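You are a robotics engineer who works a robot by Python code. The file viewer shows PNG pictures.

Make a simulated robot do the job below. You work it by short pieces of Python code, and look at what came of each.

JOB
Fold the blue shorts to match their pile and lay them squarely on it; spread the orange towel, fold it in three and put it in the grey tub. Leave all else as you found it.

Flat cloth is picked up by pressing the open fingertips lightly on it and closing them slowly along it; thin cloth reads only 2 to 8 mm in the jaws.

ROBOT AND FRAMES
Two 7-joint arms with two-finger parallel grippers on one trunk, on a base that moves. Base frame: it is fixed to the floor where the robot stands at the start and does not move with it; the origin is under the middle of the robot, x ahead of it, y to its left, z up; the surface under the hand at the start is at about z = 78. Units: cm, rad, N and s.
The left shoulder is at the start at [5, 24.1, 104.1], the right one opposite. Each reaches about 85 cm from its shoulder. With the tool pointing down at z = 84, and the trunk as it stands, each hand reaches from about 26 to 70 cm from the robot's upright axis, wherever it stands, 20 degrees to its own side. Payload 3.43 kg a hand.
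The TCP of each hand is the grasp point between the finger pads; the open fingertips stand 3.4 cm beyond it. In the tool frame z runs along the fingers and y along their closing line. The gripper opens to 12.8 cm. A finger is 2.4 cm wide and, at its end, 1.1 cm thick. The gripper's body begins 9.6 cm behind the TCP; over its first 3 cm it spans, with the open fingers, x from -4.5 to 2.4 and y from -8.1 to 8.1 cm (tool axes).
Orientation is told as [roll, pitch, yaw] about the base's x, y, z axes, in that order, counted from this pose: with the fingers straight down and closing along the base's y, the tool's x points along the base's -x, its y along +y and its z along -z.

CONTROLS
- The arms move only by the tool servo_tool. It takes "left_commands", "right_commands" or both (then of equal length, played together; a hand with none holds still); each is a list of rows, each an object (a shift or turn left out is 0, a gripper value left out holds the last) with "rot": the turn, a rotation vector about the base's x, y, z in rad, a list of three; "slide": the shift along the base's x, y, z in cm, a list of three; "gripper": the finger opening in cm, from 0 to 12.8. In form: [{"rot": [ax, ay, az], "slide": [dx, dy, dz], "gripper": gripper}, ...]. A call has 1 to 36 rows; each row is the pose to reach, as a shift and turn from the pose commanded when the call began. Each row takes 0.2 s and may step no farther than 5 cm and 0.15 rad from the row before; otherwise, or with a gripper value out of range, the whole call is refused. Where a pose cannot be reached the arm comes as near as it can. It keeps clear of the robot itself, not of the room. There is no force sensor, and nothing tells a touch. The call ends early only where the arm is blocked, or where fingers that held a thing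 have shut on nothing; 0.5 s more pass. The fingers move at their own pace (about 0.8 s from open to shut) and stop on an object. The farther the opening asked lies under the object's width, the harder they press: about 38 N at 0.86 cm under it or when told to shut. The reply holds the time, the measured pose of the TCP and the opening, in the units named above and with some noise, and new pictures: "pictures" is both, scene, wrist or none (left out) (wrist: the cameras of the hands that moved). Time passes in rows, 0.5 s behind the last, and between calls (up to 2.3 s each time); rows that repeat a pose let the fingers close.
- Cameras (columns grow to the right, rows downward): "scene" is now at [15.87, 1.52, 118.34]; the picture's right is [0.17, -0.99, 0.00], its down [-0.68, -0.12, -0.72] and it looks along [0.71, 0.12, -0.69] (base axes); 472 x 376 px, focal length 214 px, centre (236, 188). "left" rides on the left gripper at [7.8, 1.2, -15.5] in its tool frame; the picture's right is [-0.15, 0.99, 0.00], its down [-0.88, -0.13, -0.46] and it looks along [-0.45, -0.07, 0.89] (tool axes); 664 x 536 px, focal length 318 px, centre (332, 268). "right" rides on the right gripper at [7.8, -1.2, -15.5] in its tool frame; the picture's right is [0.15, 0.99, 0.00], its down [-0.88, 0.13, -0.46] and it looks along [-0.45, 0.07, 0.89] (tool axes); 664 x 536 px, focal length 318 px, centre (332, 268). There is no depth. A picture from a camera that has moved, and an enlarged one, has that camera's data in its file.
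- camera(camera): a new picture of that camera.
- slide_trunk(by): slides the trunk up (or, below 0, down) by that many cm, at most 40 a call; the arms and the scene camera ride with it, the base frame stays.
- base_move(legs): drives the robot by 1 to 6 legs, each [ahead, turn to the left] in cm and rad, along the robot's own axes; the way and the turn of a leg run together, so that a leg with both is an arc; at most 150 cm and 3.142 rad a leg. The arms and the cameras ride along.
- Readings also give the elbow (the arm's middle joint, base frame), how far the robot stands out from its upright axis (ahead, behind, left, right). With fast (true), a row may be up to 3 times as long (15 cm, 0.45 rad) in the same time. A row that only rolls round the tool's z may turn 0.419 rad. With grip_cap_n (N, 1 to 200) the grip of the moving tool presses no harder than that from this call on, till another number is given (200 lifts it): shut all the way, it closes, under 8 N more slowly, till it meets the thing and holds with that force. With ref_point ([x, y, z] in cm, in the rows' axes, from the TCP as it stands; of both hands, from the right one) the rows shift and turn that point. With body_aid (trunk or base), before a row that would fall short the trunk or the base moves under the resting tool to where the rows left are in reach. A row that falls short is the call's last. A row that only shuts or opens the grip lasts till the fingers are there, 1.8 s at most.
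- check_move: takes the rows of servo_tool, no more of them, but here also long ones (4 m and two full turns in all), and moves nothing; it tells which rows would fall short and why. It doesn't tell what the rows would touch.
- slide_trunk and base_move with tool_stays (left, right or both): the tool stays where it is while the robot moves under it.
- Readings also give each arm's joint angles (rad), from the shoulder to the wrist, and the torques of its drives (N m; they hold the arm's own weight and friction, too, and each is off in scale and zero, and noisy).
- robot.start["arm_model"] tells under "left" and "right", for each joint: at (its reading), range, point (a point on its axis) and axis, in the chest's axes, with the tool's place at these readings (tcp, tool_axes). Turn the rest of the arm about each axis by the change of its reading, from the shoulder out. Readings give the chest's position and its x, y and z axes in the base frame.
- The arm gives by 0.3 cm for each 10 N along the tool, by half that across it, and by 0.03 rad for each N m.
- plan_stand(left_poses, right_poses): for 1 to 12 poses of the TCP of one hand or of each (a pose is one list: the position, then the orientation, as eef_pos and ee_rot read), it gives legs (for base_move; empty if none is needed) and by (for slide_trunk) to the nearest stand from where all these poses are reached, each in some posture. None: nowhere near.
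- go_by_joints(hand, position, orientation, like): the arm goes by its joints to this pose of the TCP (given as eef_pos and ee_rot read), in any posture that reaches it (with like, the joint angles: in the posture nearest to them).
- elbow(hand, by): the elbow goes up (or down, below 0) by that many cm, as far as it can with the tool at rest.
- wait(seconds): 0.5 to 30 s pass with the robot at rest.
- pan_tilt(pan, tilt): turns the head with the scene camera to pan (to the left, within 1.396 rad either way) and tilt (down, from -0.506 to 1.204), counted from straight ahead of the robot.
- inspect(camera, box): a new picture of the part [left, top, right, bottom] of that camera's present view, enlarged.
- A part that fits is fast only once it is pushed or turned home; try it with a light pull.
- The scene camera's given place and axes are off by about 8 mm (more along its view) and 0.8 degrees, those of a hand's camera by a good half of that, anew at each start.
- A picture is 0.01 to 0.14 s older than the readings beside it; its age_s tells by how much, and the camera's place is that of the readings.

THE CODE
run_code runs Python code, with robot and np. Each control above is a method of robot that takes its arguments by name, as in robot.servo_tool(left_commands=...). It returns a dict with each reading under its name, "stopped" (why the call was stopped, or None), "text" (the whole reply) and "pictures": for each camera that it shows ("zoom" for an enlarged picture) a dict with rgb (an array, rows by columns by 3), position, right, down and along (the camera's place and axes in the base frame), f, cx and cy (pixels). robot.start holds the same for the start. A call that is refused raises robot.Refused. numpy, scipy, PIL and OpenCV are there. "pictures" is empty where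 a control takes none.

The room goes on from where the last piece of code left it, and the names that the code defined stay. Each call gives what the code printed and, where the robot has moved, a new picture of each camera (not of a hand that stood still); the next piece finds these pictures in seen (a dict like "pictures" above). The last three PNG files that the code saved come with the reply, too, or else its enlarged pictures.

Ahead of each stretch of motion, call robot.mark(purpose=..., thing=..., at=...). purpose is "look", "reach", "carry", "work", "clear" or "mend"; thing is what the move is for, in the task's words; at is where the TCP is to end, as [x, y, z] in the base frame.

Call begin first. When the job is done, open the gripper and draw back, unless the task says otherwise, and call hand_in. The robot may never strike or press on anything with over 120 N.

Request:
begin()

```text
The code runs in /workdir/runs/start0.
t: 0.0
left_eef_pos: [36.19, 25.07, 93.09]
left_ee_rot: [0.0, 0.0, 0.0]
left_finger_gap: 12.8
left_joint angles: [2.08, 1.051, -1.717, 2.107, -1.203, 1.698, -2.082]
left_joint torques: [11.36, -1.85, 5.14, -1.97, 0.05, 0.05, -0.06]
left_elbow: [20.1, 50.0, 112.2]
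right_eef_pos: [43.89, -3.79, 94.63]
right_ee_rot: [0.0, 0.0, 0.0]
right_finger_gap: 12.8
right_joint angles: [1.894, 0.311, -1.538, 1.564, -1.262, 1.702, -1.861]
right_joint torques: [15.46, 0.57, 7.76, -2.25, 0.14, -0.15, 0.03]
right_elbow: [33.6, -31.7, 113.7]
trunk travel left (down, up): [-21.2, 18.9]
robot x, y, heading: [0.18, 0.36, 0.001]
stands out: [48.0, 28.0, 56.0, 37.0]
chest position: [-0.0, 0.0, 104.08]
chest axes: [[1.0, 0.0, 0.0], [0.0, 1.0, 0.0], [0.0, 0.0, 1.0]]
head pan, tilt: [0.171, 0.761]
at 0 s; pictures: scene, right, left
```

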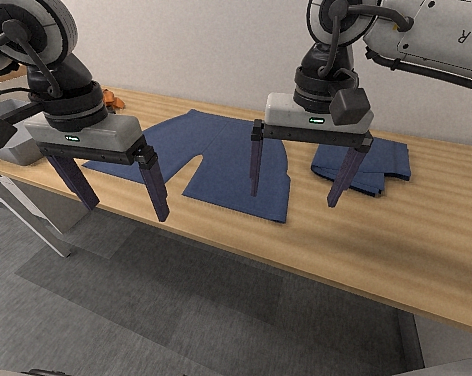

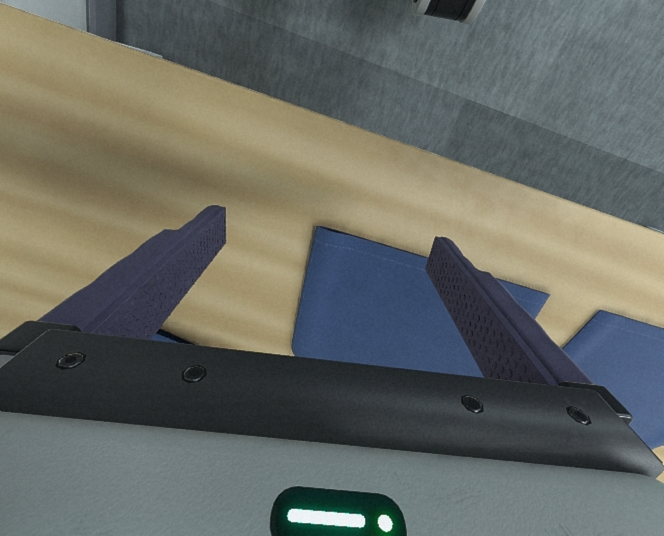

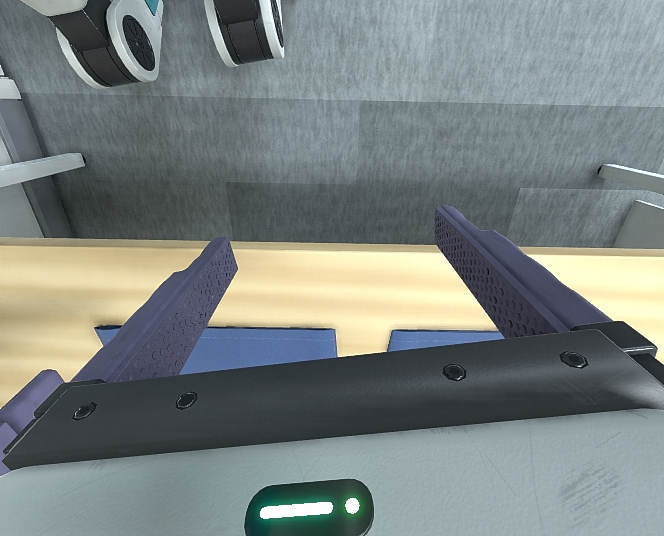

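```python
import numpy as np, cv2, json
from PIL import Image
print(robot.start.keys())
for k,v in robot.start.items():
    if k not in ('pictures','text'): print(k, v)
for k,p in robot.start['pictures'].items():
    print(k,{a:b for a,b in p.items() if a!='rgb'})
r=robot.inspect(camera='scene',box=[0,60,240,250])
r=robot.inspect(camera='scene',box=[150,90,310,240])
r=robot.inspect(camera='scene',box=[295,120,425,220])
```

```text
dict_keys(['stopped', 'text', 't', 'left_eef_pos', 'left_ee_rot', 'left_finger_gap', 'left_joint angles', 'left_joint torques', 'left_elbow', 'right_eef_pos', 'right_ee_rot', 'right_finger_gap', 'right_joint angles', 'right_joint torques', 'right_elbow', 'trunk travel left (down, up)', 'robot x, y, heading', 'stands out', 'chest position', 'chest axes', 'head pan, tilt', 'pictures', 'arm_model'])
stopped None
t 0.0
left_eef_pos [36.19, 25.07, 93.09]
left_ee_rot [0.0, 0.0, 0.0]
left_finger_gap 12.8
left_joint angles [2.08, 1.051, -1.717, 2.107, -1.203, 1.698, -2.082]
left_joint torques [11.36, -1.85, 5.14, -1.97, 0.05, 0.05, -0.06]
left_elbow [20.1, 50.0, 112.2]
right_eef_pos [43.89, -3.79, 94.63]
right_ee_rot [0.0, 0.0, 0.0]
right_finger_gap 12.8
right_joint angles [1.894, 0.311, -1.538, 1.564, -1.262, 1.702, -1.861]
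right_joint torques [15.46, 0.57, 7.76, -2.25, 0.14, -0.15, 0.03]
right_elbow [33.6, -31.7, 113.7]
trunk travel left (down, up) [-21.2, 18.9]
robot x, y, heading [0.18, 0.36, 0.001]
stands out [48.0, 28.0, 56.0, 37.0]
chest position [-0.0, 0.0, 104.08]
chest axes [[1.0, 0.0, 0.0], [0.0, 1.0, 0.0], [0.0, 0.0, 1.0]]
head pan, tilt [0.171, 0.761]
arm_model {'left': {'at': [2.08043, 1.05121, -1.71758, 2.10661, -1.20218, 1.69821, -2.08131], 'range': [[-1.15192, 2.96706], [-0.40143, 2.56563], [-2.56563, 2.56563], [0.03491, 2.51327], [-2.86234, 2.86234], [-2.00713, 2.00713], [-3.00197, 3.00197]], 'point': [[5.0, 17.68, 0.0], [5.0, 24.12, 0.0], [9.03, 32.19, 2.25], [20.08, 50.04, 8.09], [26.31, 42.73, 10.02], [36.2, 25.07, 12.61], [36.19, 25.07, 7.11]], 'axis': [[0.0, -1.0, 0.0], [-0.4879, 0.0, 0.8729], [-0.4334, -0.8681, -0.2422], [0.3718, 0.0726, -0.9255], [-0.4846, 0.8655, -0.1267], [0.8726, 0.4885, -0.0005], [0.0006, -0.0001, 1.0]], 'slides': [False, False, False, False, False, False, False], 'tcp': [36.18, 25.07, -10.99], 'tool_axes': [[-1.0, 0.0002, 0.0006], [0.0002, 1.0, 0.0001], [-0.0006, 0.0001, -1.0]]}, 'right': {'at': [1.89351, 0.3098, -1.53676, 1.56399, -1.26222, 1.70205, -1.86139], 'range': [[-1.15192, 2.96706], [-0.40143, 2.56563], [-2.56563, 2.56563], [0.03491, 2.51327], [-2.86234, 2.86234], [-2.00713, 2.00713], [-3.00197, 3.00197]], 'point': [[5.0, -17.67, 0.0], [5.0, -24.11, 0.0], [13.4, -26.95, 2.81], [33.56, -31.66, 9.62], [38.09, -23.17, 11.48], [43.89, -3.79, 14.15], [43.89, -3.79, 8.65]], 'axis': [[0.0, -1.0, 0.0], [0.3171, 0.0, -0.9484], [0.9032, -0.3049, 0.302], [-0.3267, -0.0324, 0.9446], [0.2843, 0.9498, 0.1309], [-0.958, 0.2868, 0.0001], [-0.0001, 0.0, -1.0]], 'slides': [False, False, False, False, False, False, False], 'tcp': [43.89, -3.79, -9.45], 'tool_axes':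 [[-1.0, 0.0003, 0.0001], [0.0003, 1.0, 0.0], [-0.0001, 0.0, -1.0]]}}
scene {'position': array([ 15.87,   1.52, 118.34]), 'right': array([ 0.1694, -0.9855,  0.    ]), 'down': array([-0.6797, -0.1168, -0.7241]), 'along': array([ 0.7136,  0.1227, -0.6897]), 'f': 213.5, 'cx': 236.0, 'cy': 188.0, 'age_s': 0.075}
right {'position': array([ 36.23,  -4.93, 110.24]), 'right': array([-1.454e-01,  9.894e-01,  4.000e-04]), 'down': array([0.8807, 0.1293, 0.4556]), 'along': array([ 0.4507,  0.0666, -0.8902]), 'f': 318.4, 'cx': 332.0, 'cy': 268.0, 'age_s': 0.09}
left {'position': array([ 28.48,  26.14, 108.54]), 'right': array([1.474e-01, 9.891e-01, 4.000e-04]), 'down': array([ 0.8806, -0.1314,  0.4553]), 'along': array([ 0.4504, -0.0668, -0.8904]), 'f': 318.4, 'cx': 332.0, 'cy': 268.0, 'age_s': 0.07}
at 0 s; pictures: 002_zoom.png, 003_zoom.png, 004_zoom.png
```

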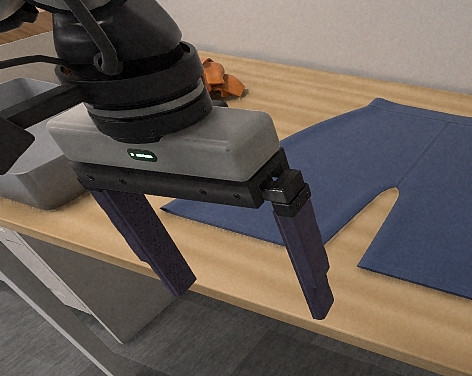

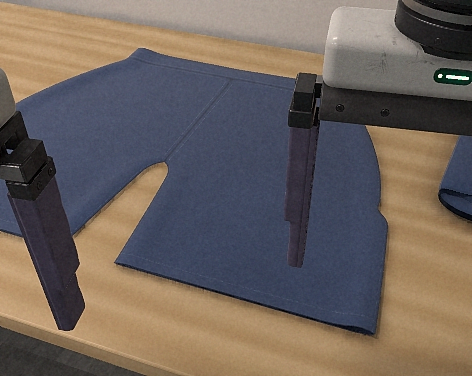

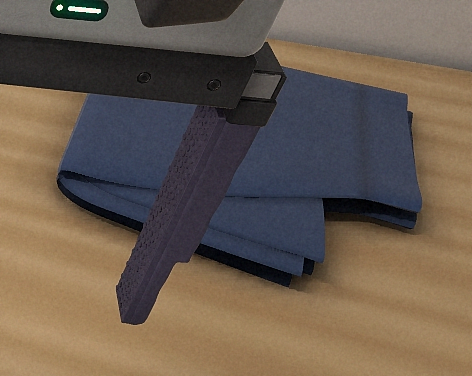

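```python
from scipy.spatial.transform import Rotation as Rot
def ray(p,u,v):
    d=np.array(p['along'])+np.array(p['right'])*(u-p['cx'])/p['f']+np.array(p['down'])*(v-p['cy'])/p['f']
    return np.array(p['position'],float),d/np.linalg.norm(d)
def onz(p,u,v,z=78.0):
    o,d=ray(p,u,v); return o+d*(z-o[2])/d[2]
def proj(p,P):
    P=np.asarray(P,float); q=P-np.array(p['position'])
    a=q@np.array(p['along'])
    return np.stack([p['cx']+p['f']*(q@np.array(p['right']))/a, p['cy']+p['f']*(q@np.array(p['down']))/a],-1)
def tri(obs):
    A=np.zeros((3,3));b=np.zeros(3)
    for p,u,v in obs:
        o,d=ray(p,u,v);M=np.eye(3)-np.outer(d,d);A+=M;b+=M@o
    X=np.linalg.solve(A,b)
    return X,[np.round(proj(p,X)-[u,v],1) for p,u,v in obs]
def topview(p,xr,yr,z=78.0,s=10,grid=5,name=None):
    # image up = +x, image left = +y
    xs=np.arange(xr[1],xr[0],-1/s); ys=np.arange(yr[1],yr[0],-1/s)
    X,Y=np.meshgrid(xs,ys,indexing='ij')
    P=np.stack([X,Y,np.full_like(X,z)],-1)
    uv=proj(p,P).astype(np.float32)
    a=(P-np.array(p['position']))@np.array(p['along'])
    uv[a<=0]=-10
    im=cv2.remap(np.ascontiguousarray(p['rgb']),uv[...,0]-0.5,uv[...,1]-0.5,cv2.INTER_CUBIC)
    if grid:
        ov=im.copy()
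        for x in np.arange(np.ceil(xr[0]/grid)*grid,xr[1],grid):
            r=int(round((xr[1]-x)*s)); cv2.line(ov,(0,r),(im.shape[1],r),(255,255,255),1)
        for y in np.arange(np.ceil(yr[0]/grid)*grid,yr[1],grid):
            c=int(round((yr[1]-y)*s)); cv2.line(ov,(c,0),(c,im.shape[0]),(255,255,255),1)
        im=cv2.addWeighted(im,0.78,ov,0.22,0)
        for x in np.arange(np.ceil(xr[0]/grid)*grid,xr[1],grid):
            r=int(round((xr[1]-x)*s)); cv2.putText(im,'%g'%x,(2,r-2),0,0.4,(255,255,0),1)
        for y in np.arange(np.ceil(yr[0]/grid)*grid,yr[1],grid):
            c=int(round((yr[1]-y)*s)); cv2.putText(im,'%g'%y,(c+2,12),0,0.4,(0,255,255),1)
    if name: Image.fromarray(im).save(name)
    return im
S0=robot.start['pictures']
topview(S0['scene'],(25,105),(-50,80),s=8,name='top0.png')
robot.mark(purpose='look',thing='orange towel and grey tub',at=[36.19,25.07,93.09])
r=robot.pan_tilt(pan=0.75,tilt=0.65)
S1=r['pictures']['scene']
print(r['text'])
```

```text
t: 1.4
left_eef_pos: [36.18, 25.07, 93.09]
left_ee_rot: [0.0, 0.0, 0.0]
left_finger_gap: 12.8
left_joint angles: [2.08, 1.051, -1.717, 2.107, -1.203, 1.698, -2.082]
left_joint torques: [11.36, -1.73, 5.24, -1.99, 0.04, 0.06, -0.06]
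left_elbow: [20.1, 50.0, 112.2]
right_eef_pos: [43.89, -3.8, 94.63]
right_ee_rot: [0.0, 0.0, 0.0]
right_finger_gap: 12.8
right_joint angles: [1.894, 0.311, -1.538, 1.564, -1.262, 1.702, -1.861]
right_joint torques: [15.49, 0.1, 7.43, -2.46, 0.17, -0.16, 0.03]
right_elbow: [33.6, -31.7, 113.7]
trunk travel left (down, up): [-21.2, 18.9]
robot x, y, heading: [0.18, 0.36, 0.001]
stands out: [48.0, 28.0, 56.0, 37.0]
chest position: [-0.0, 0.0, 104.08]
chest axes: [[1.0, 0.0, 0.0], [0.0, 1.0, 0.0], [0.0, 0.0, 1.0]]
head pan, tilt: [0.75, 0.651]
at 1 s; pictures: scene, top0.png
```

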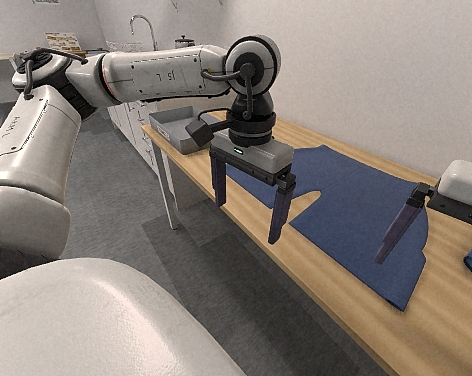

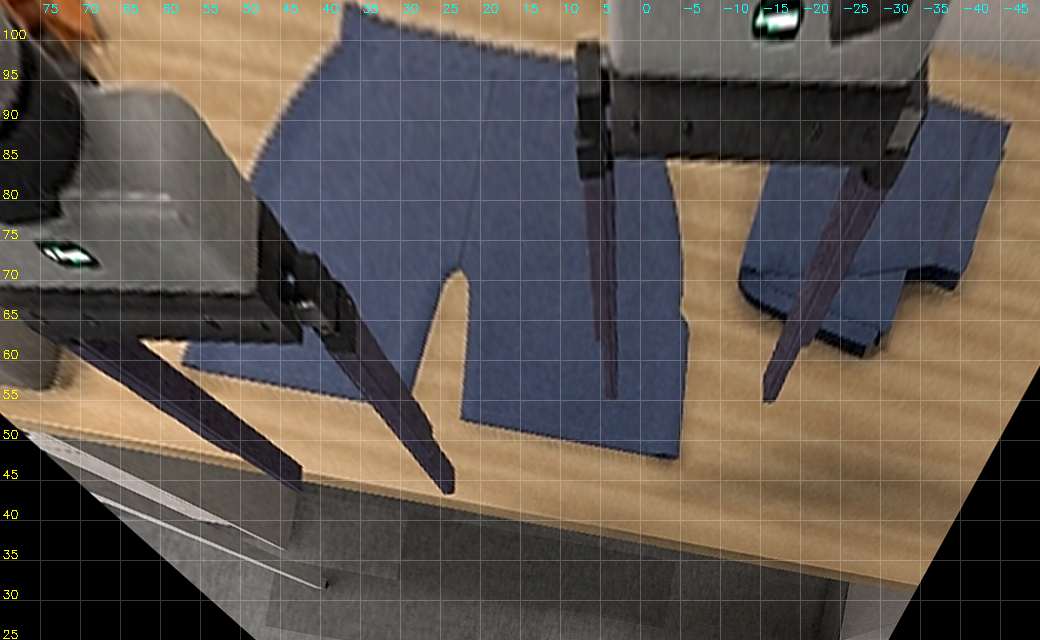

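```python
z=robot.inspect(camera='scene',box=[130,70,330,230]); Z_tub0=z['pictures']['zoom']
robot.mark(purpose='look',thing='pile of blue shorts',at=[43.89,-3.79,94.63])
r=robot.pan_tilt(pan=-0.35,tilt=0.75)
S2=r['pictures']['scene']
z=robot.inspect(camera='scene',box=[190,100,330,210]); Z_pile0=z['pictures']['zoom']
print({a:b for a,b in Z_pile0.items() if a!='rgb'})
for (u,v) in [(240,65),(100,85),(85,160),(602,170)]:
    print(onz(S0['left'],u,v,0), onz(S0['left'],u,v,5))
```

```text
{'position': array([ 15.49,  -3.1 , 118.42]), 'right': array([-0.3426, -0.9395,  0.    ]), 'down': array([-0.6419,  0.2341, -0.7302]), 'along': array([ 0.686 , -0.2502, -0.6832]), 'f': 719.9, 'cx': 155.1, 'cy': 299.3, 'age_s': 0.087}
[14.35835256  1.42987403  0.        ] [15.0088799   2.56816986  5.        ]
[ 13.11549099 -40.91996948   0.        ] [ 13.82327195 -37.83078717   5.        ]
[ 32.35967533 -55.85363315   0.        ] [ 32.18095433 -52.0765172    5.        ]
[ 60.54635586 111.73220867   0.        ] [ 59.06918819 107.78932085   5.        ]
at 3 s; pictures: scene, 007_zoom.png, 009_zoom.png
```

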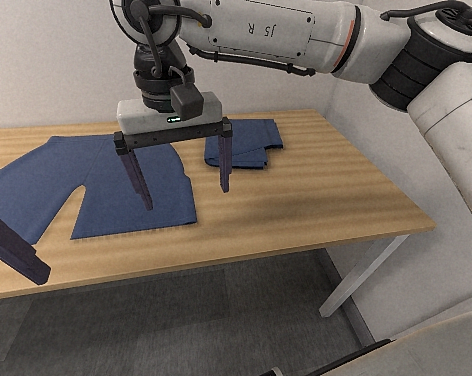

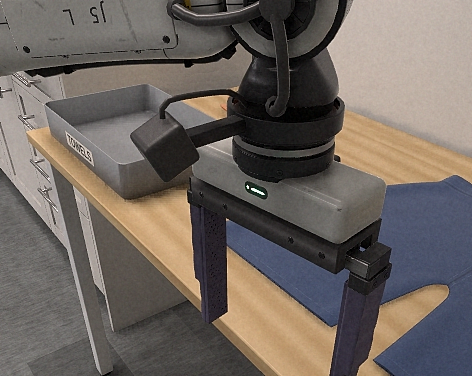

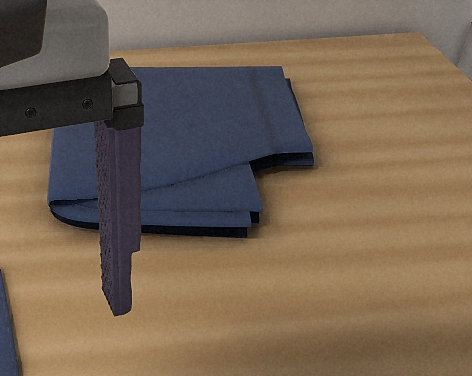

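```python
# table front edge from several pictures
for nm,p,pts in [('S0',S0['scene'],[(30,185),(236,255),(471,324)]),('S2',S2,[(0,291),(200,260),(436,227)]),('L',S0['left'],[(5,245),(330,250),(660,255)]),('R',S0['right'],[(5,7),(330,118),(660,230)])]:
    print(nm,[np.round(onz(p,u,v),1) for u,v in pts])
z=robot.inspect(camera='scene',box=[195,110,295,180]); Z_pile1=z['pictures']['zoom']
topview(Z_pile1,(52,95),(-52,-5),z=80,s=18,name='top_pile.png')
z=robot.inspect(camera='scene',box=[0,110,220,270]); Z_sh1=z['pictures']['zoom']
im=cv2.resize(Z_pile1['rgb'],None,fx=2,fy=2,interpolation=cv2.INTER_CUBIC)
im=np.clip(im.astype(float)*1.6,0,255).astype(np.uint8)
Image.fromarray(im).save('pile_big.png')
topview(S2,(20,115),(-90,50),s=7,name='top2.png')
```

```text
S0 [array([49.1, 65.4, 78. ]), array([37.9,  5.3, 78. ]), array([ 32.2, -34.8,  78. ])]
S2 [array([45. , 32.1, 78. ]), array([38.4, -3.7, 78. ]), array([ 27.8, -56.9,  78. ])]
L [array([36.3, -9.3, 78. ]), array([41.8, 24. , 78. ]), array([47.5, 58.3, 78. ])]
R [array([ 33.1, -31.9,  78. ]), array([37.3, -4.9, 78. ]), array([42.9, 31.6, 78. ])]
at 3 s; pictures: top_pile.png, pile_big.png, top2.png
```

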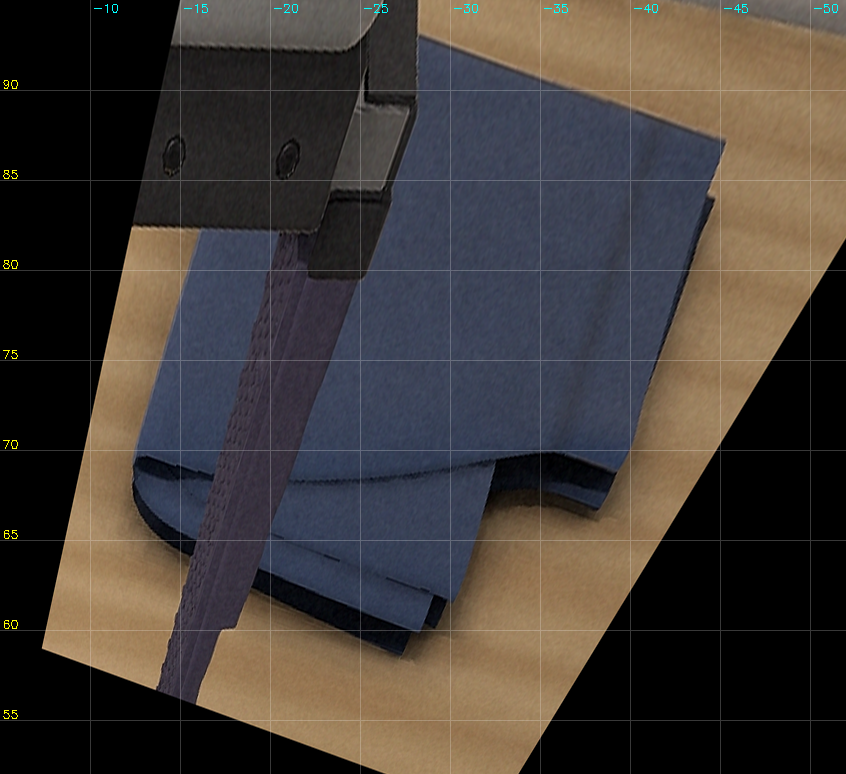

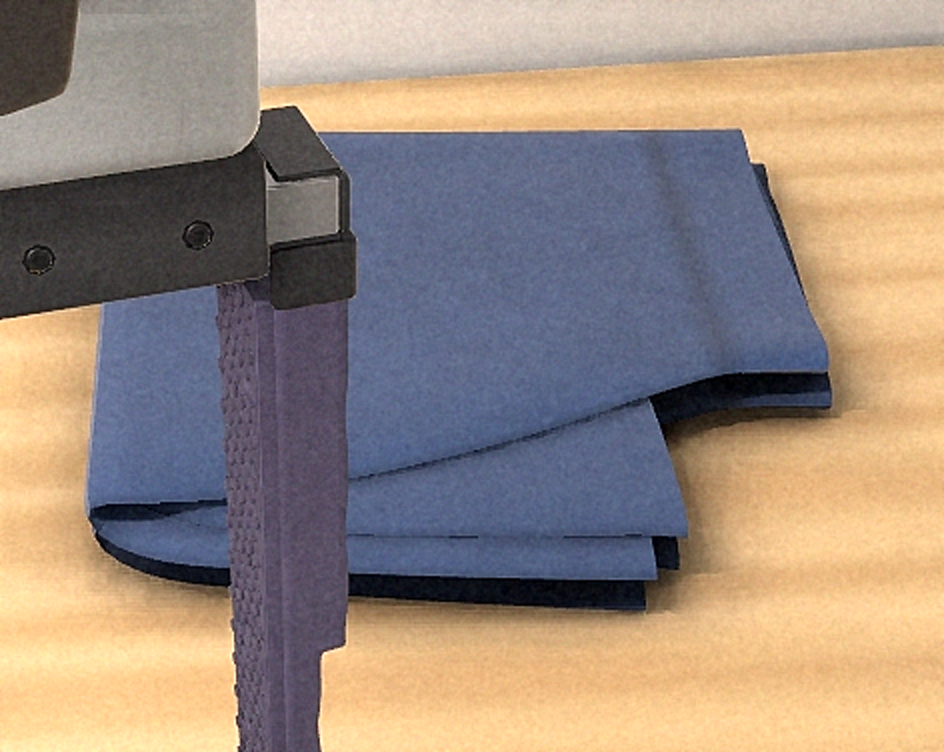

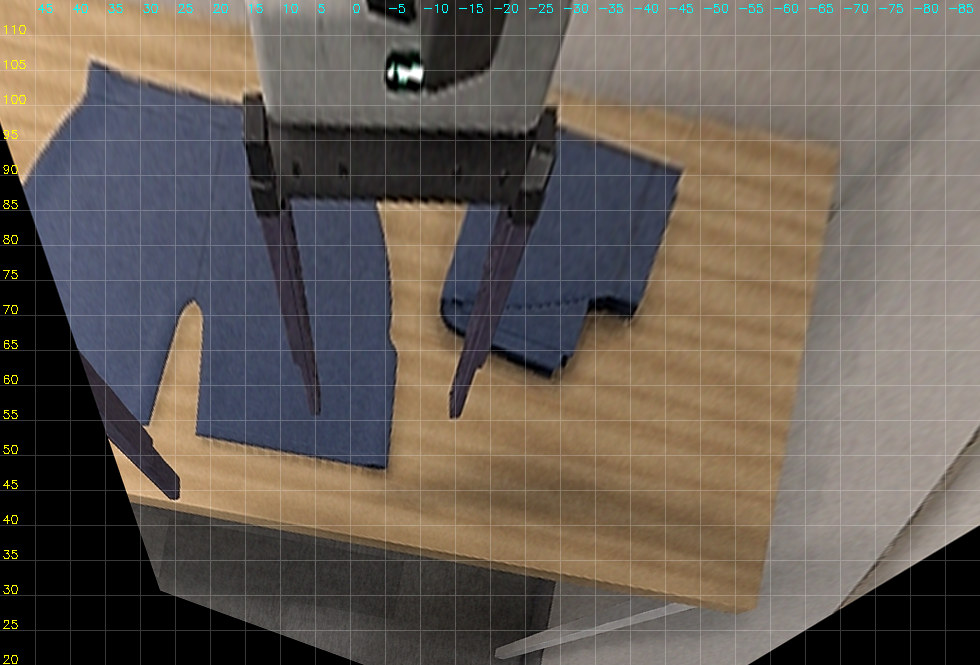

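```python
z=robot.inspect(camera='left',box=[0,0,332,200])
robot.mark(purpose='look',thing='room between robot and table',at=[43.89,-3.79,94.63])
r=robot.pan_tilt(pan=0.0,tilt=1.2)
S3=r['pictures']['scene']
print({a:b for a,b in S3.items() if a!='rgb'})
z=robot.inspect(camera='right',box=[280,200,400,290])
```

```text
{'position': array([ 1.297e+01, -1.000e-02,  1.150e+02]), 'right': array([-0.0019, -1.    ,  0.    ]), 'down': array([-0.9322,  0.0017, -0.3621]), 'along': array([ 3.621e-01, -7.000e-04, -9.322e-01]), 'f': 213.5, 'cx': 236.0, 'cy': 188.0, 'age_s': 0.084}
at 4 s; pictures: scene, 013_zoom.png, 015_zoom.png
```

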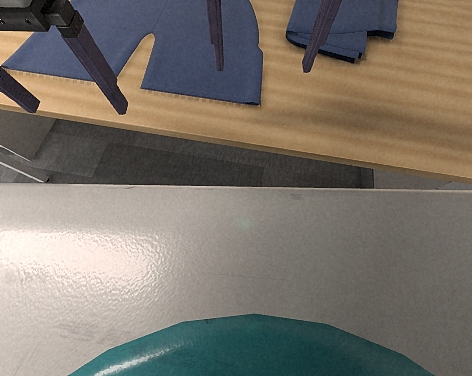

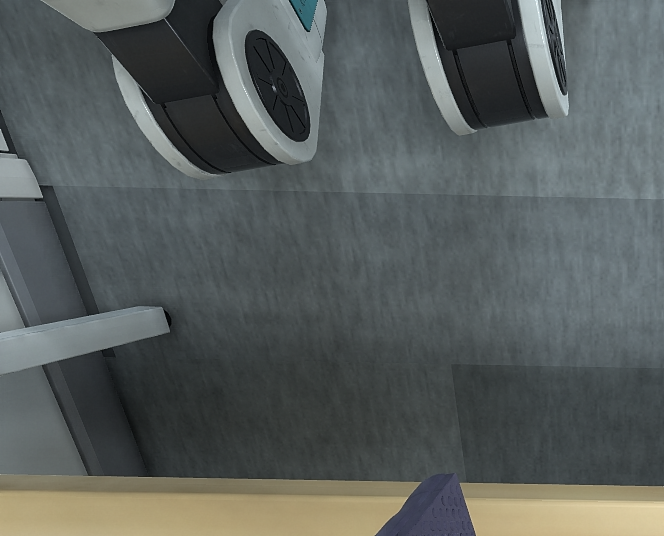

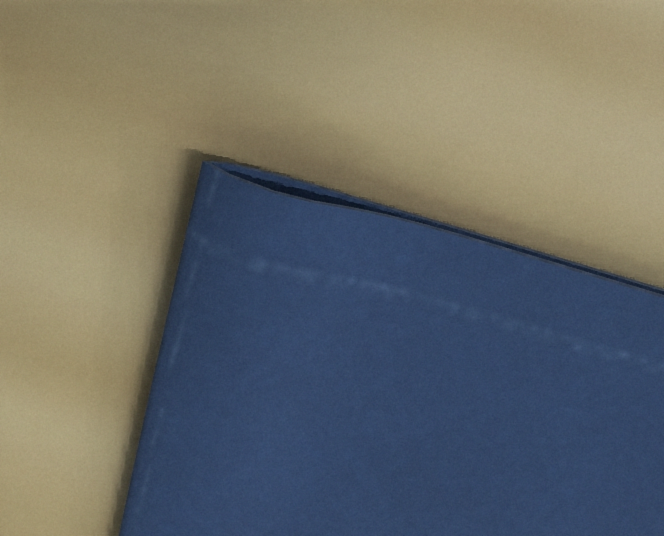

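```python
TH=-0.162
RT=Rot.from_euler('z',TH).as_matrix()
def B(p): return RT@np.asarray(p,float)          # table (u,v,z) -> base
def T(p): return np.asarray(p,float)@RT          # base -> table
R0=np.diag([-1.,1,-1])
def Rm(rpy): return Rot.from_euler('xyz',rpy).as_matrix()@R0
def rpy(R): return Rot.from_matrix(R@R0.T).as_euler('xyz')
def Rt(yaw=0,tilt=0,roll=0,spin=0):
    # degrees, table axes: tilt = fingers lean outward along yaw; roll>0 = fingers lean to the left; spin about tool z
    return RT@Rot.from_euler('z',yaw,degrees=True).as_matrix()@Rot.from_euler('y',-tilt,degrees=True).as_matrix()@Rot.from_euler('x',roll,degrees=True).as_matrix()@R0@Rot.from_euler('z',spin,degrees=True).as_matrix()
TIP=3.4
def tcp_of(tip_t,R): return B(tip_t)-R[:,2]*TIP
last=r
CMD={}
def sync(r,hands=('left','right')):
    for h in hands: CMD[h]=(np.array(r[h+'_eef_pos'],float),Rm(r[h+'_ee_rot']))
sync(last)
def row(h,p,R,g=None):
    p0,Rr=CMD[h]
    d={'slide':[float(x) for x in p-p0],'rot':[float(x) for x in Rot.from_matrix(R@Rr.T).as_rotvec()]}
    if g is not None: d['gripper']=float(np.clip(g,0,12.8))
    return d
def topT(p,ur,vr,z=78.0,s=10,grid=5,name=None,gain=1.0):
    q=dict(p); 
    for k in ('position','right','down','along'): q[k]=T(p[k])
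    if gain!=1: q['rgb']=np.clip(p['rgb'].astype(float)*gain,0,255).astype(np.uint8)
    return topview(q,ur,vr,z,s,grid,name)
def emul(stand,p,R):
    # pose as seen from a stand (u,v,heading deg in table axes, trunk dz) mapped onto the robot as it stands now
    x,y,hd=last['robot x, y, heading']
    Rs=Rot.from_euler('z',TH+np.radians(stand[2])).as_matrix(); ps=B([stand[0],stand[1],0])
    Rn=Rot.from_euler('z',hd).as_matrix()
    M=Rn@Rs.T
    return M@(p-ps)+np.array([x,y,-(stand[3] if len(stand)>3 else 0)]),M@R
def chk(stand,L=None,Rr=None):
    kw={}
    for h,seq in (('left',L),('right',Rr)):
        if seq: kw[h+'_commands']=[row(h,*(emul(stand,tcp_of(t,R),R) if stand is not None else (tcp_of(t,R),R)),g=3) for t,R in seq]
    return robot.check_move(**kw)
L=[([51,64,90],Rt()),([51,64,78],Rt()),([51,50,92],Rt()),([51,34,97],Rt(tilt=10)),([51,20,90],Rt(tilt=10))]
Rr=[([90,50,90],Rt(20,45)),([90,54,78],Rt(20,45)),([90,45,87],Rt(15,45)),([90,34,90],Rt(10,45)),([90,15,79],Rt(0,45))]
c=chk((15,35,20),L,Rr); print(c.keys()); print(c['text'])
```

```text
dict_keys(['stopped', 'text', 'left hand would fall short', 'pictures'])
left hand would fall short: row 5 (row 5: the arm would meet the robot's body; short by 10.8 cm and 0.0 rad; no clear posture reaches the last pose from here; it does with the tool turned by [-0.489, 0.175, -0.087] rad about the base axes; with body_aid the robot looks for a place from which the rows are in reach)
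at 4 s; pictures: scene
```

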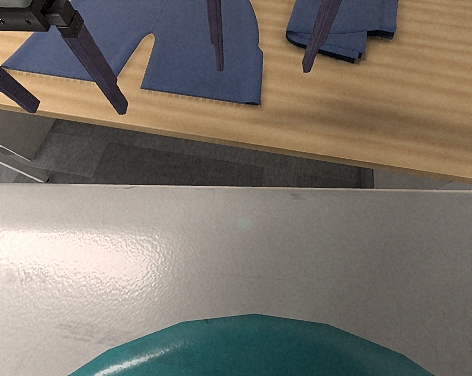

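```python
from scipy.spatial.transform import Slerp
from scipy.interpolate import PchipInterpolator
def ease(n,a=0.3):
    # trapezoid speed profile, n samples in (0,1]
    t=np.arange(1,n+1)/n
    vmax=1/(1-a)
    s=np.where(t<a,vmax*t*t/(2*a),np.where(t>1-a,1-vmax*(1-t)**2/(2*a),vmax*(t-a/2)))
    s[-1]=1; return s
def curve(h,way,g0=None):
    # way: list of (tcp base, R, gripper or None); returns function of s in [0,1] through all of them
    P=[CMD[h][0]]+[np.asarray(w[0],float) for w in way]; Rs=[CMD[h][1]]+[w[1] for w in way]
    G=[GRIP[h]]
    for w in way: G.append(G[-1] if (len(w)<3 or w[2] is None) else w[2])
    d=[max(np.linalg.norm(P[i+1]-P[i]),30*Rot.from_matrix(Rs[i+1]@Rs[i].T).magnitude(),1e-3) for i in range(len(way))]
    k=np.concatenate([[0],np.cumsum(d)]); Ltot=k[-1]; k=k/k[-1]
    fp=PchipInterpolator(k,np.array(P)); fr=Slerp(k,Rot.from_matrix(np.array(Rs)))
    return (lambda s:(fp(s),fr(min(max(s,0),1)).as_matrix(),float(np.interp(s,k,G)))),Ltot
GRIP={'left':12.8,'right':12.8}
def okrows(rows):
    p=np.zeros(3);q=Rot.identity()
    for w in rows:
        p2=np.array(w['slide']);q2=Rot.from_rotvec(w['rot'])
        if np.linalg.norm(p2-p)>4.95 or (q2*q.inv()).magnitude()>0.148: return False
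        p,q=p2,q2
    return True
def play(seqs,pictures='none',dry=False,quiet=False,**kw):
    # seqs: {hand:[(p,R,g),...]}
    global last
    args={h+'_commands':[row(h,p,R,g if (g is not None and (abs(g-GRIP[h])>1e-6 or any(abs((x[2] if x[2] is not None else GRIP[h])-GRIP[h])>1e-6 for x in s))) else None) for p,R,g in s] for h,s in seqs.items()}
    if dry:
        c=robot.check_move(**args); print(c['text']); return c
    r=robot.servo_tool(pictures=pictures,**args,**kw); last=r
    for h,s in seqs.items():
        CMD[h]=(np.array(s[-1][0],float),s[-1][1])
        gs=[x[2] for x in s if x[2] is not None]
        if gs: GRIP[h]=gs[-1]
    if r['stopped']:
        print('STOPPED',r['stopped']); print(r['text']); sync(r,tuple(seqs))
    if not quiet: show(r,tuple(seqs))
    return r
def tipof(r,h): return T(np.array(r[h+'_eef_pos'])+Rm(r[h+'_ee_rot'])[:,2]*TIP)
def show(r,hands=('left','right')):
    for h in hands:
        print(h,'tip(T)',np.round(tipof(r,h),2),'err',np.round(T(np.array(r[h+'_eef_pos'])-CMD[h][0]),2),'rerr %.3f'%Rot.from_matrix(Rm(r[h+'_ee_rot'])@CMD[h][1].T).magnitude(),'gap',r[h+'_finger_gap'],'q',r[h+'_joint angles'],'tau',r[h+'_joint torques'],'elb',np.round(T(r[h+'_elbow']),0))
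    print('t',r['t'],'chest z',r['chest position'][2],{k:v for k,v in r.items() if 'short' in k})
def move(left=None,right=None,step=3.5,n=None,a=0.3,**kw):
    cs={h:curve(h,w) for h,w in (('left',left),('right',right)) if w}
    if n is None: n=max(2,int(np.ceil(max(c[1] for c in cs.values())/step/(1-a))))
    while True:
        seqs={h:[c[0](s) for s in ease(n,a)] for h,c in cs.items()}
        if all(okrows([row(h,p,R) for p,R,g in s]) for h,s in seqs.items()): break
        n+=1
    assert n<=36,n
    return play(seqs,**kw)
def W(tip,R,g=None): return (tcp_of(tip,R),R,g)
lw=[(np.array([30,36,109.]),Rm([0,0,0]),None)]; rw=[(np.array([38,-18,109.]),Rm([0,0,0]),None)]
move(lw,rw,dry=True)
robot.mark(purpose='look',thing='blue shorts and their pile',at=[30,36,109])
r=move(lw,rw,pictures='wrist'); H1=r['pictures']
r=robot.pan_tilt(pan=0.1,tilt=0.65); S4=r['pictures']['scene']; last=r
```

```text
left hand would fall short: row 9 (row 9: joint 1, 6 at its end (1 is at the shoulder); short by 0.7 cm and 0.0 rad; another posture of the arm reaches the last pose; with body_aid the robot looks for a place from which the rows are in reach)
left tip(T) [ 24.09  40.   105.06] err [ 0.29 -0.36 -0.54] rerr 0.002 gap 12.8 q [2.962, 1.133, -2.258, 1.873, -0.89, 2.009, -2.443] tau [6.32, -6.0, 4.5, -3.05, -0.08, 0.02, -0.02] elb [  0.  52. 118.]
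right tip(T) [ 40.41 -11.66 105.61] err [ 0.   -0.03  0.01] rerr 0.002 gap 12.8 q [2.395, 0.672, -1.723, 1.665, -0.885, 1.868, -2.091] tau [11.27, -1.94, 6.85, -5.65, 0.13, -0.01, 0.05] elb [ 29. -38. 123.]
t 6.6 chest z 104.1 {}
at 8 s; pictures: scene, right, left
```

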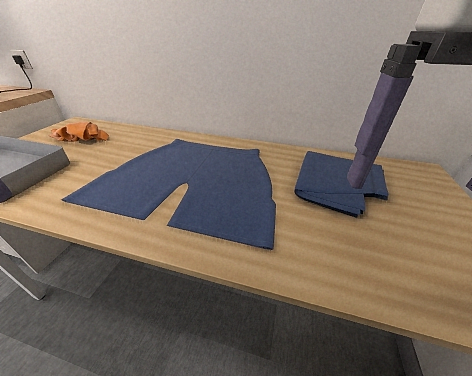

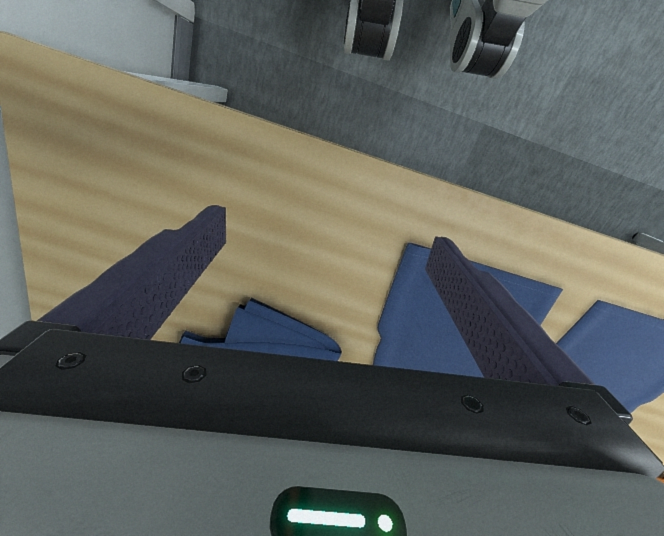

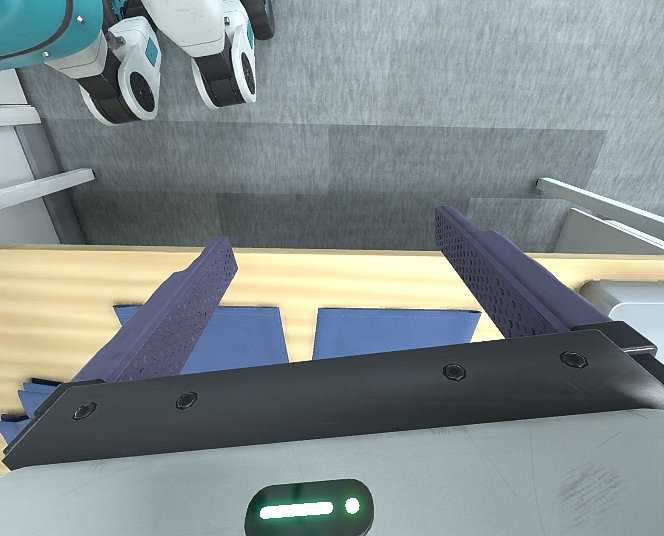

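```python
sync(last)
def zoom(cam,box): return robot.inspect(camera=cam,box=[int(b) for b in box])['pictures']['zoom']
def save(im,name,gain=1.0,f=1):
    im=im['rgb'] if isinstance(im,dict) else im
    if f!=1: im=cv2.resize(im,None,fx=f,fy=f,interpolation=cv2.INTER_CUBIC)
    Image.fromarray(np.clip(im.astype(float)*gain,0,255).astype(np.uint8)).save(name)
Zb=zoom('left',[0,0,300,180])
Zp=zoom('scene',[288,140,396,226])
Zs=zoom('scene',[55,125,285,260])
Zpr=zoom('right',[170,275,350,375])
print(Zb['rgb'].shape,Zp['rgb'].shape,Zs['rgb'].shape,Zpr['rgb'].shape)
save(Zb,'a_body.png',f=1.4); save(Zp,'b_pile.png',1.6,2); save(Zpr,'c_pile_r.png',1.8,1.4)
for (u,v) in [(0,69),(60,58),(100,33),(160,35),(195,57),(225,45)]:
    print((u,v),[np.round(onz(H1['left'],u,v,z),1)[:2] for z in (100,90,78,70,60)])
```

```text
(536, 664, 3) (376, 472, 3) (376, 472, 3) (536, 664, 3)
(0, 69) [array([17.4, 16. ]), array([15.2,  7.3]), array([12.6, -3.1]), array([ 10.9, -10. ]), array([  8.7, -18.7])]
(60, 58) [array([17.4, 20.1]), array([15.2, 13.1]), array([12.6,  4.8]), array([10.9, -0.8]), array([ 8.7, -7.7])]
(100, 33) [array([16.5, 23.2]), array([14. , 17.5]), array([11. , 10.8]), array([9. , 6.2]), array([6.5, 0.6])]
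(160, 35) [array([17.2, 26.8]), array([14.9, 22.6]), array([12.2, 17.7]), array([10.4, 14.4]), array([ 8.2, 10.2])]
(195, 57) [array([18.6, 28.5]), array([16.9, 25.1]), array([14.9, 21. ]), array([13.6, 18.3]), array([12. , 14.9])]
(225, 45) [array([18.3, 30.6]), array([16.5, 28. ]), array([14.3, 25. ]), array([12.9, 22.9]), array([11.1, 20.4])]
at 8 s; pictures: a_body.png, b_pile.png, c_pile_r.png
```

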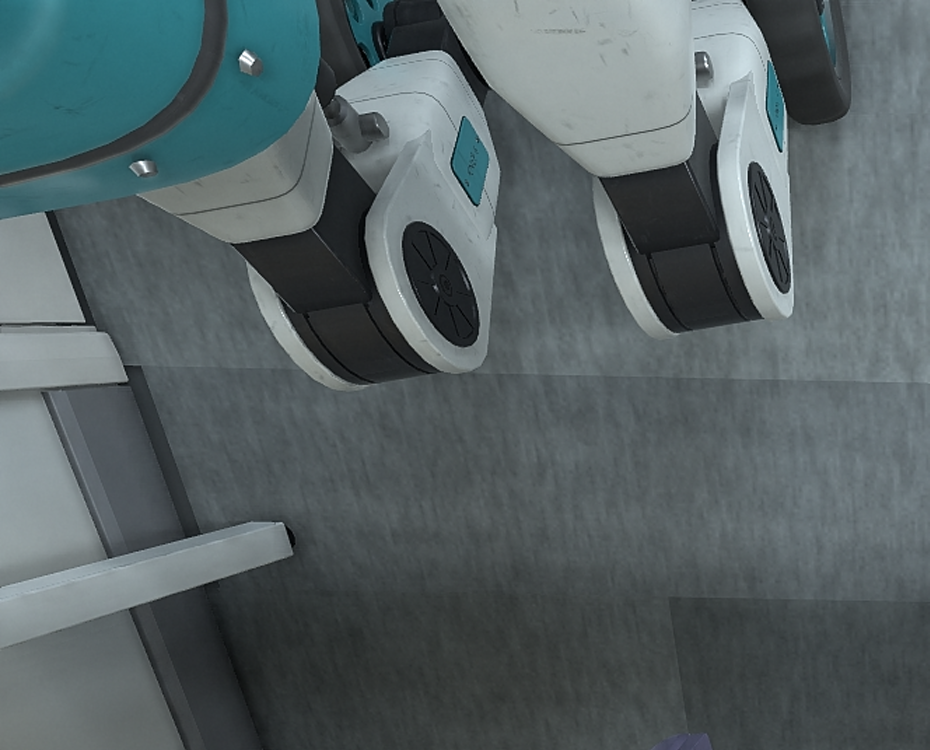

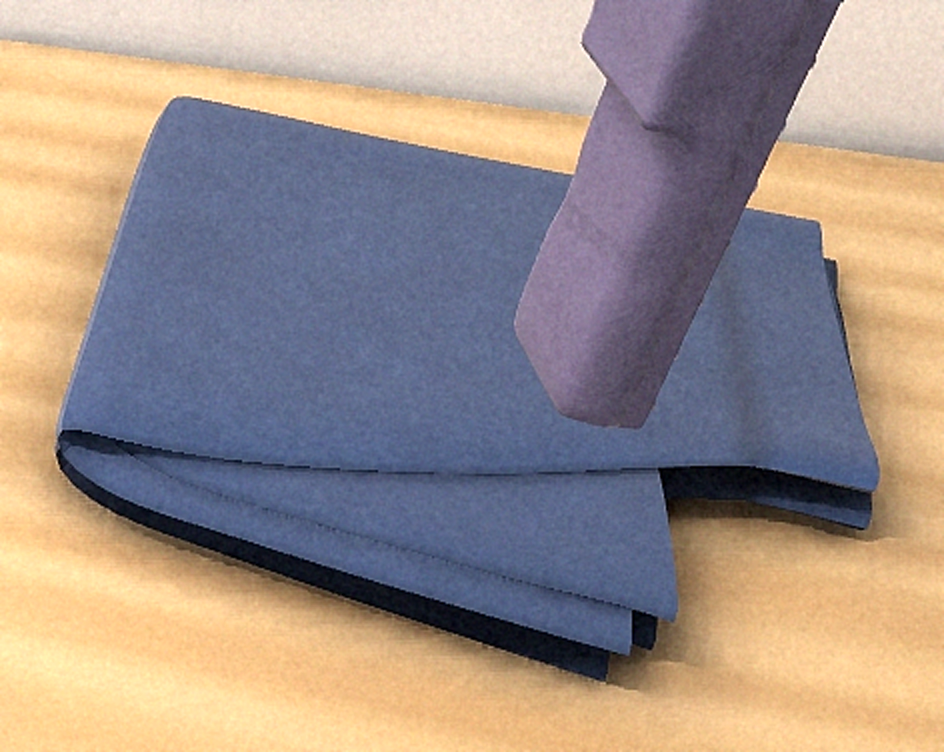

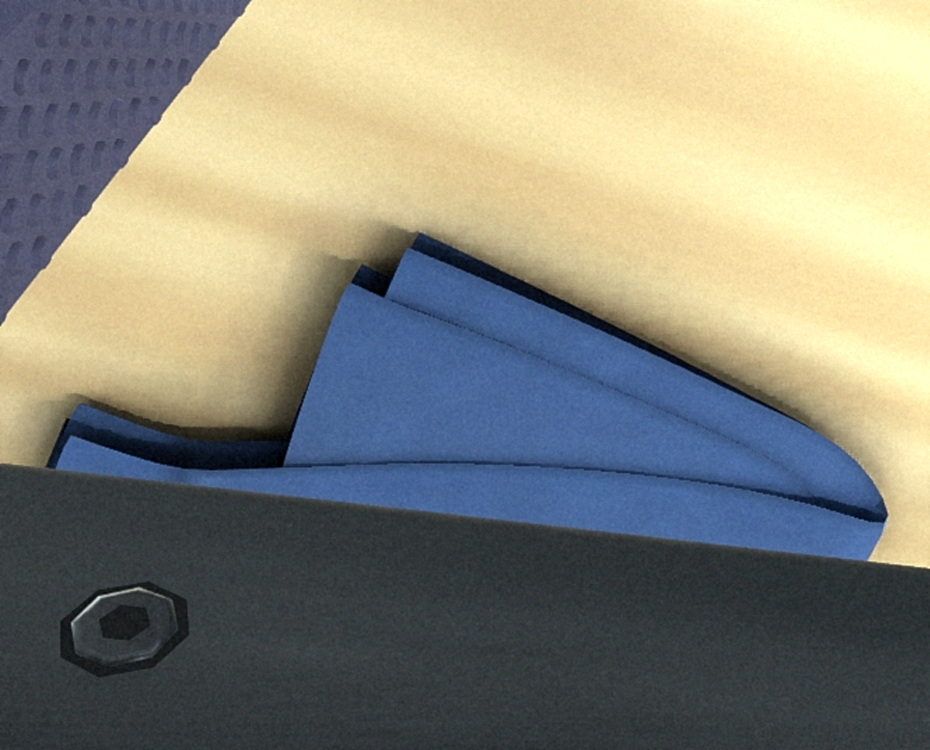

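```python
def blue(im):
    f=im.astype(float); r,g,b=f[...,0],f[...,1],f[...,2]
    return ((b-r)>0.18*(b+r)*0.5+4)&(g>r*1.03)
def unz(Z,p,u,v):
    o,d=ray(Z,u,v); return proj(p,o+d*50)
Zl=zoom('left',[100,270,500,380]); Zr=zoom('right',[360,220,664,400])
def ticks(im,name,gain=1.0,f=1,step=50):
    im=im['rgb'] if isinstance(im,dict) else im
    H,Wd=im.shape[:2]
    im=np.clip(cv2.resize(im,None,fx=f,fy=f,interpolation=cv2.INTER_CUBIC).astype(float)*gain,0,255).astype(np.uint8)
    for x in range(0,Wd,step):
        cv2.line(im,(int(x*f),0),(int(x*f),8),(255,255,0),1); cv2.putText(im,str(x),(int(x*f)+2,20),0,0.4,(255,255,0),1)
    for y in range(0,H,step):
        cv2.line(im,(0,int(y*f)),(8,int(y*f)),(255,255,0),1); cv2.putText(im,str(y),(10,int(y*f)+4),0,0.4,(255,255,0),1)
    Image.fromarray(im).save(name)
save(Zs,'a_s.png',1.3,2); save(Zl,'b_l.png',1,1.5); save(Zr,'c_r.png',1.4,1.5)
```

```text
at 8 s; pictures: a_s.png, b_l.png, c_r.png
```

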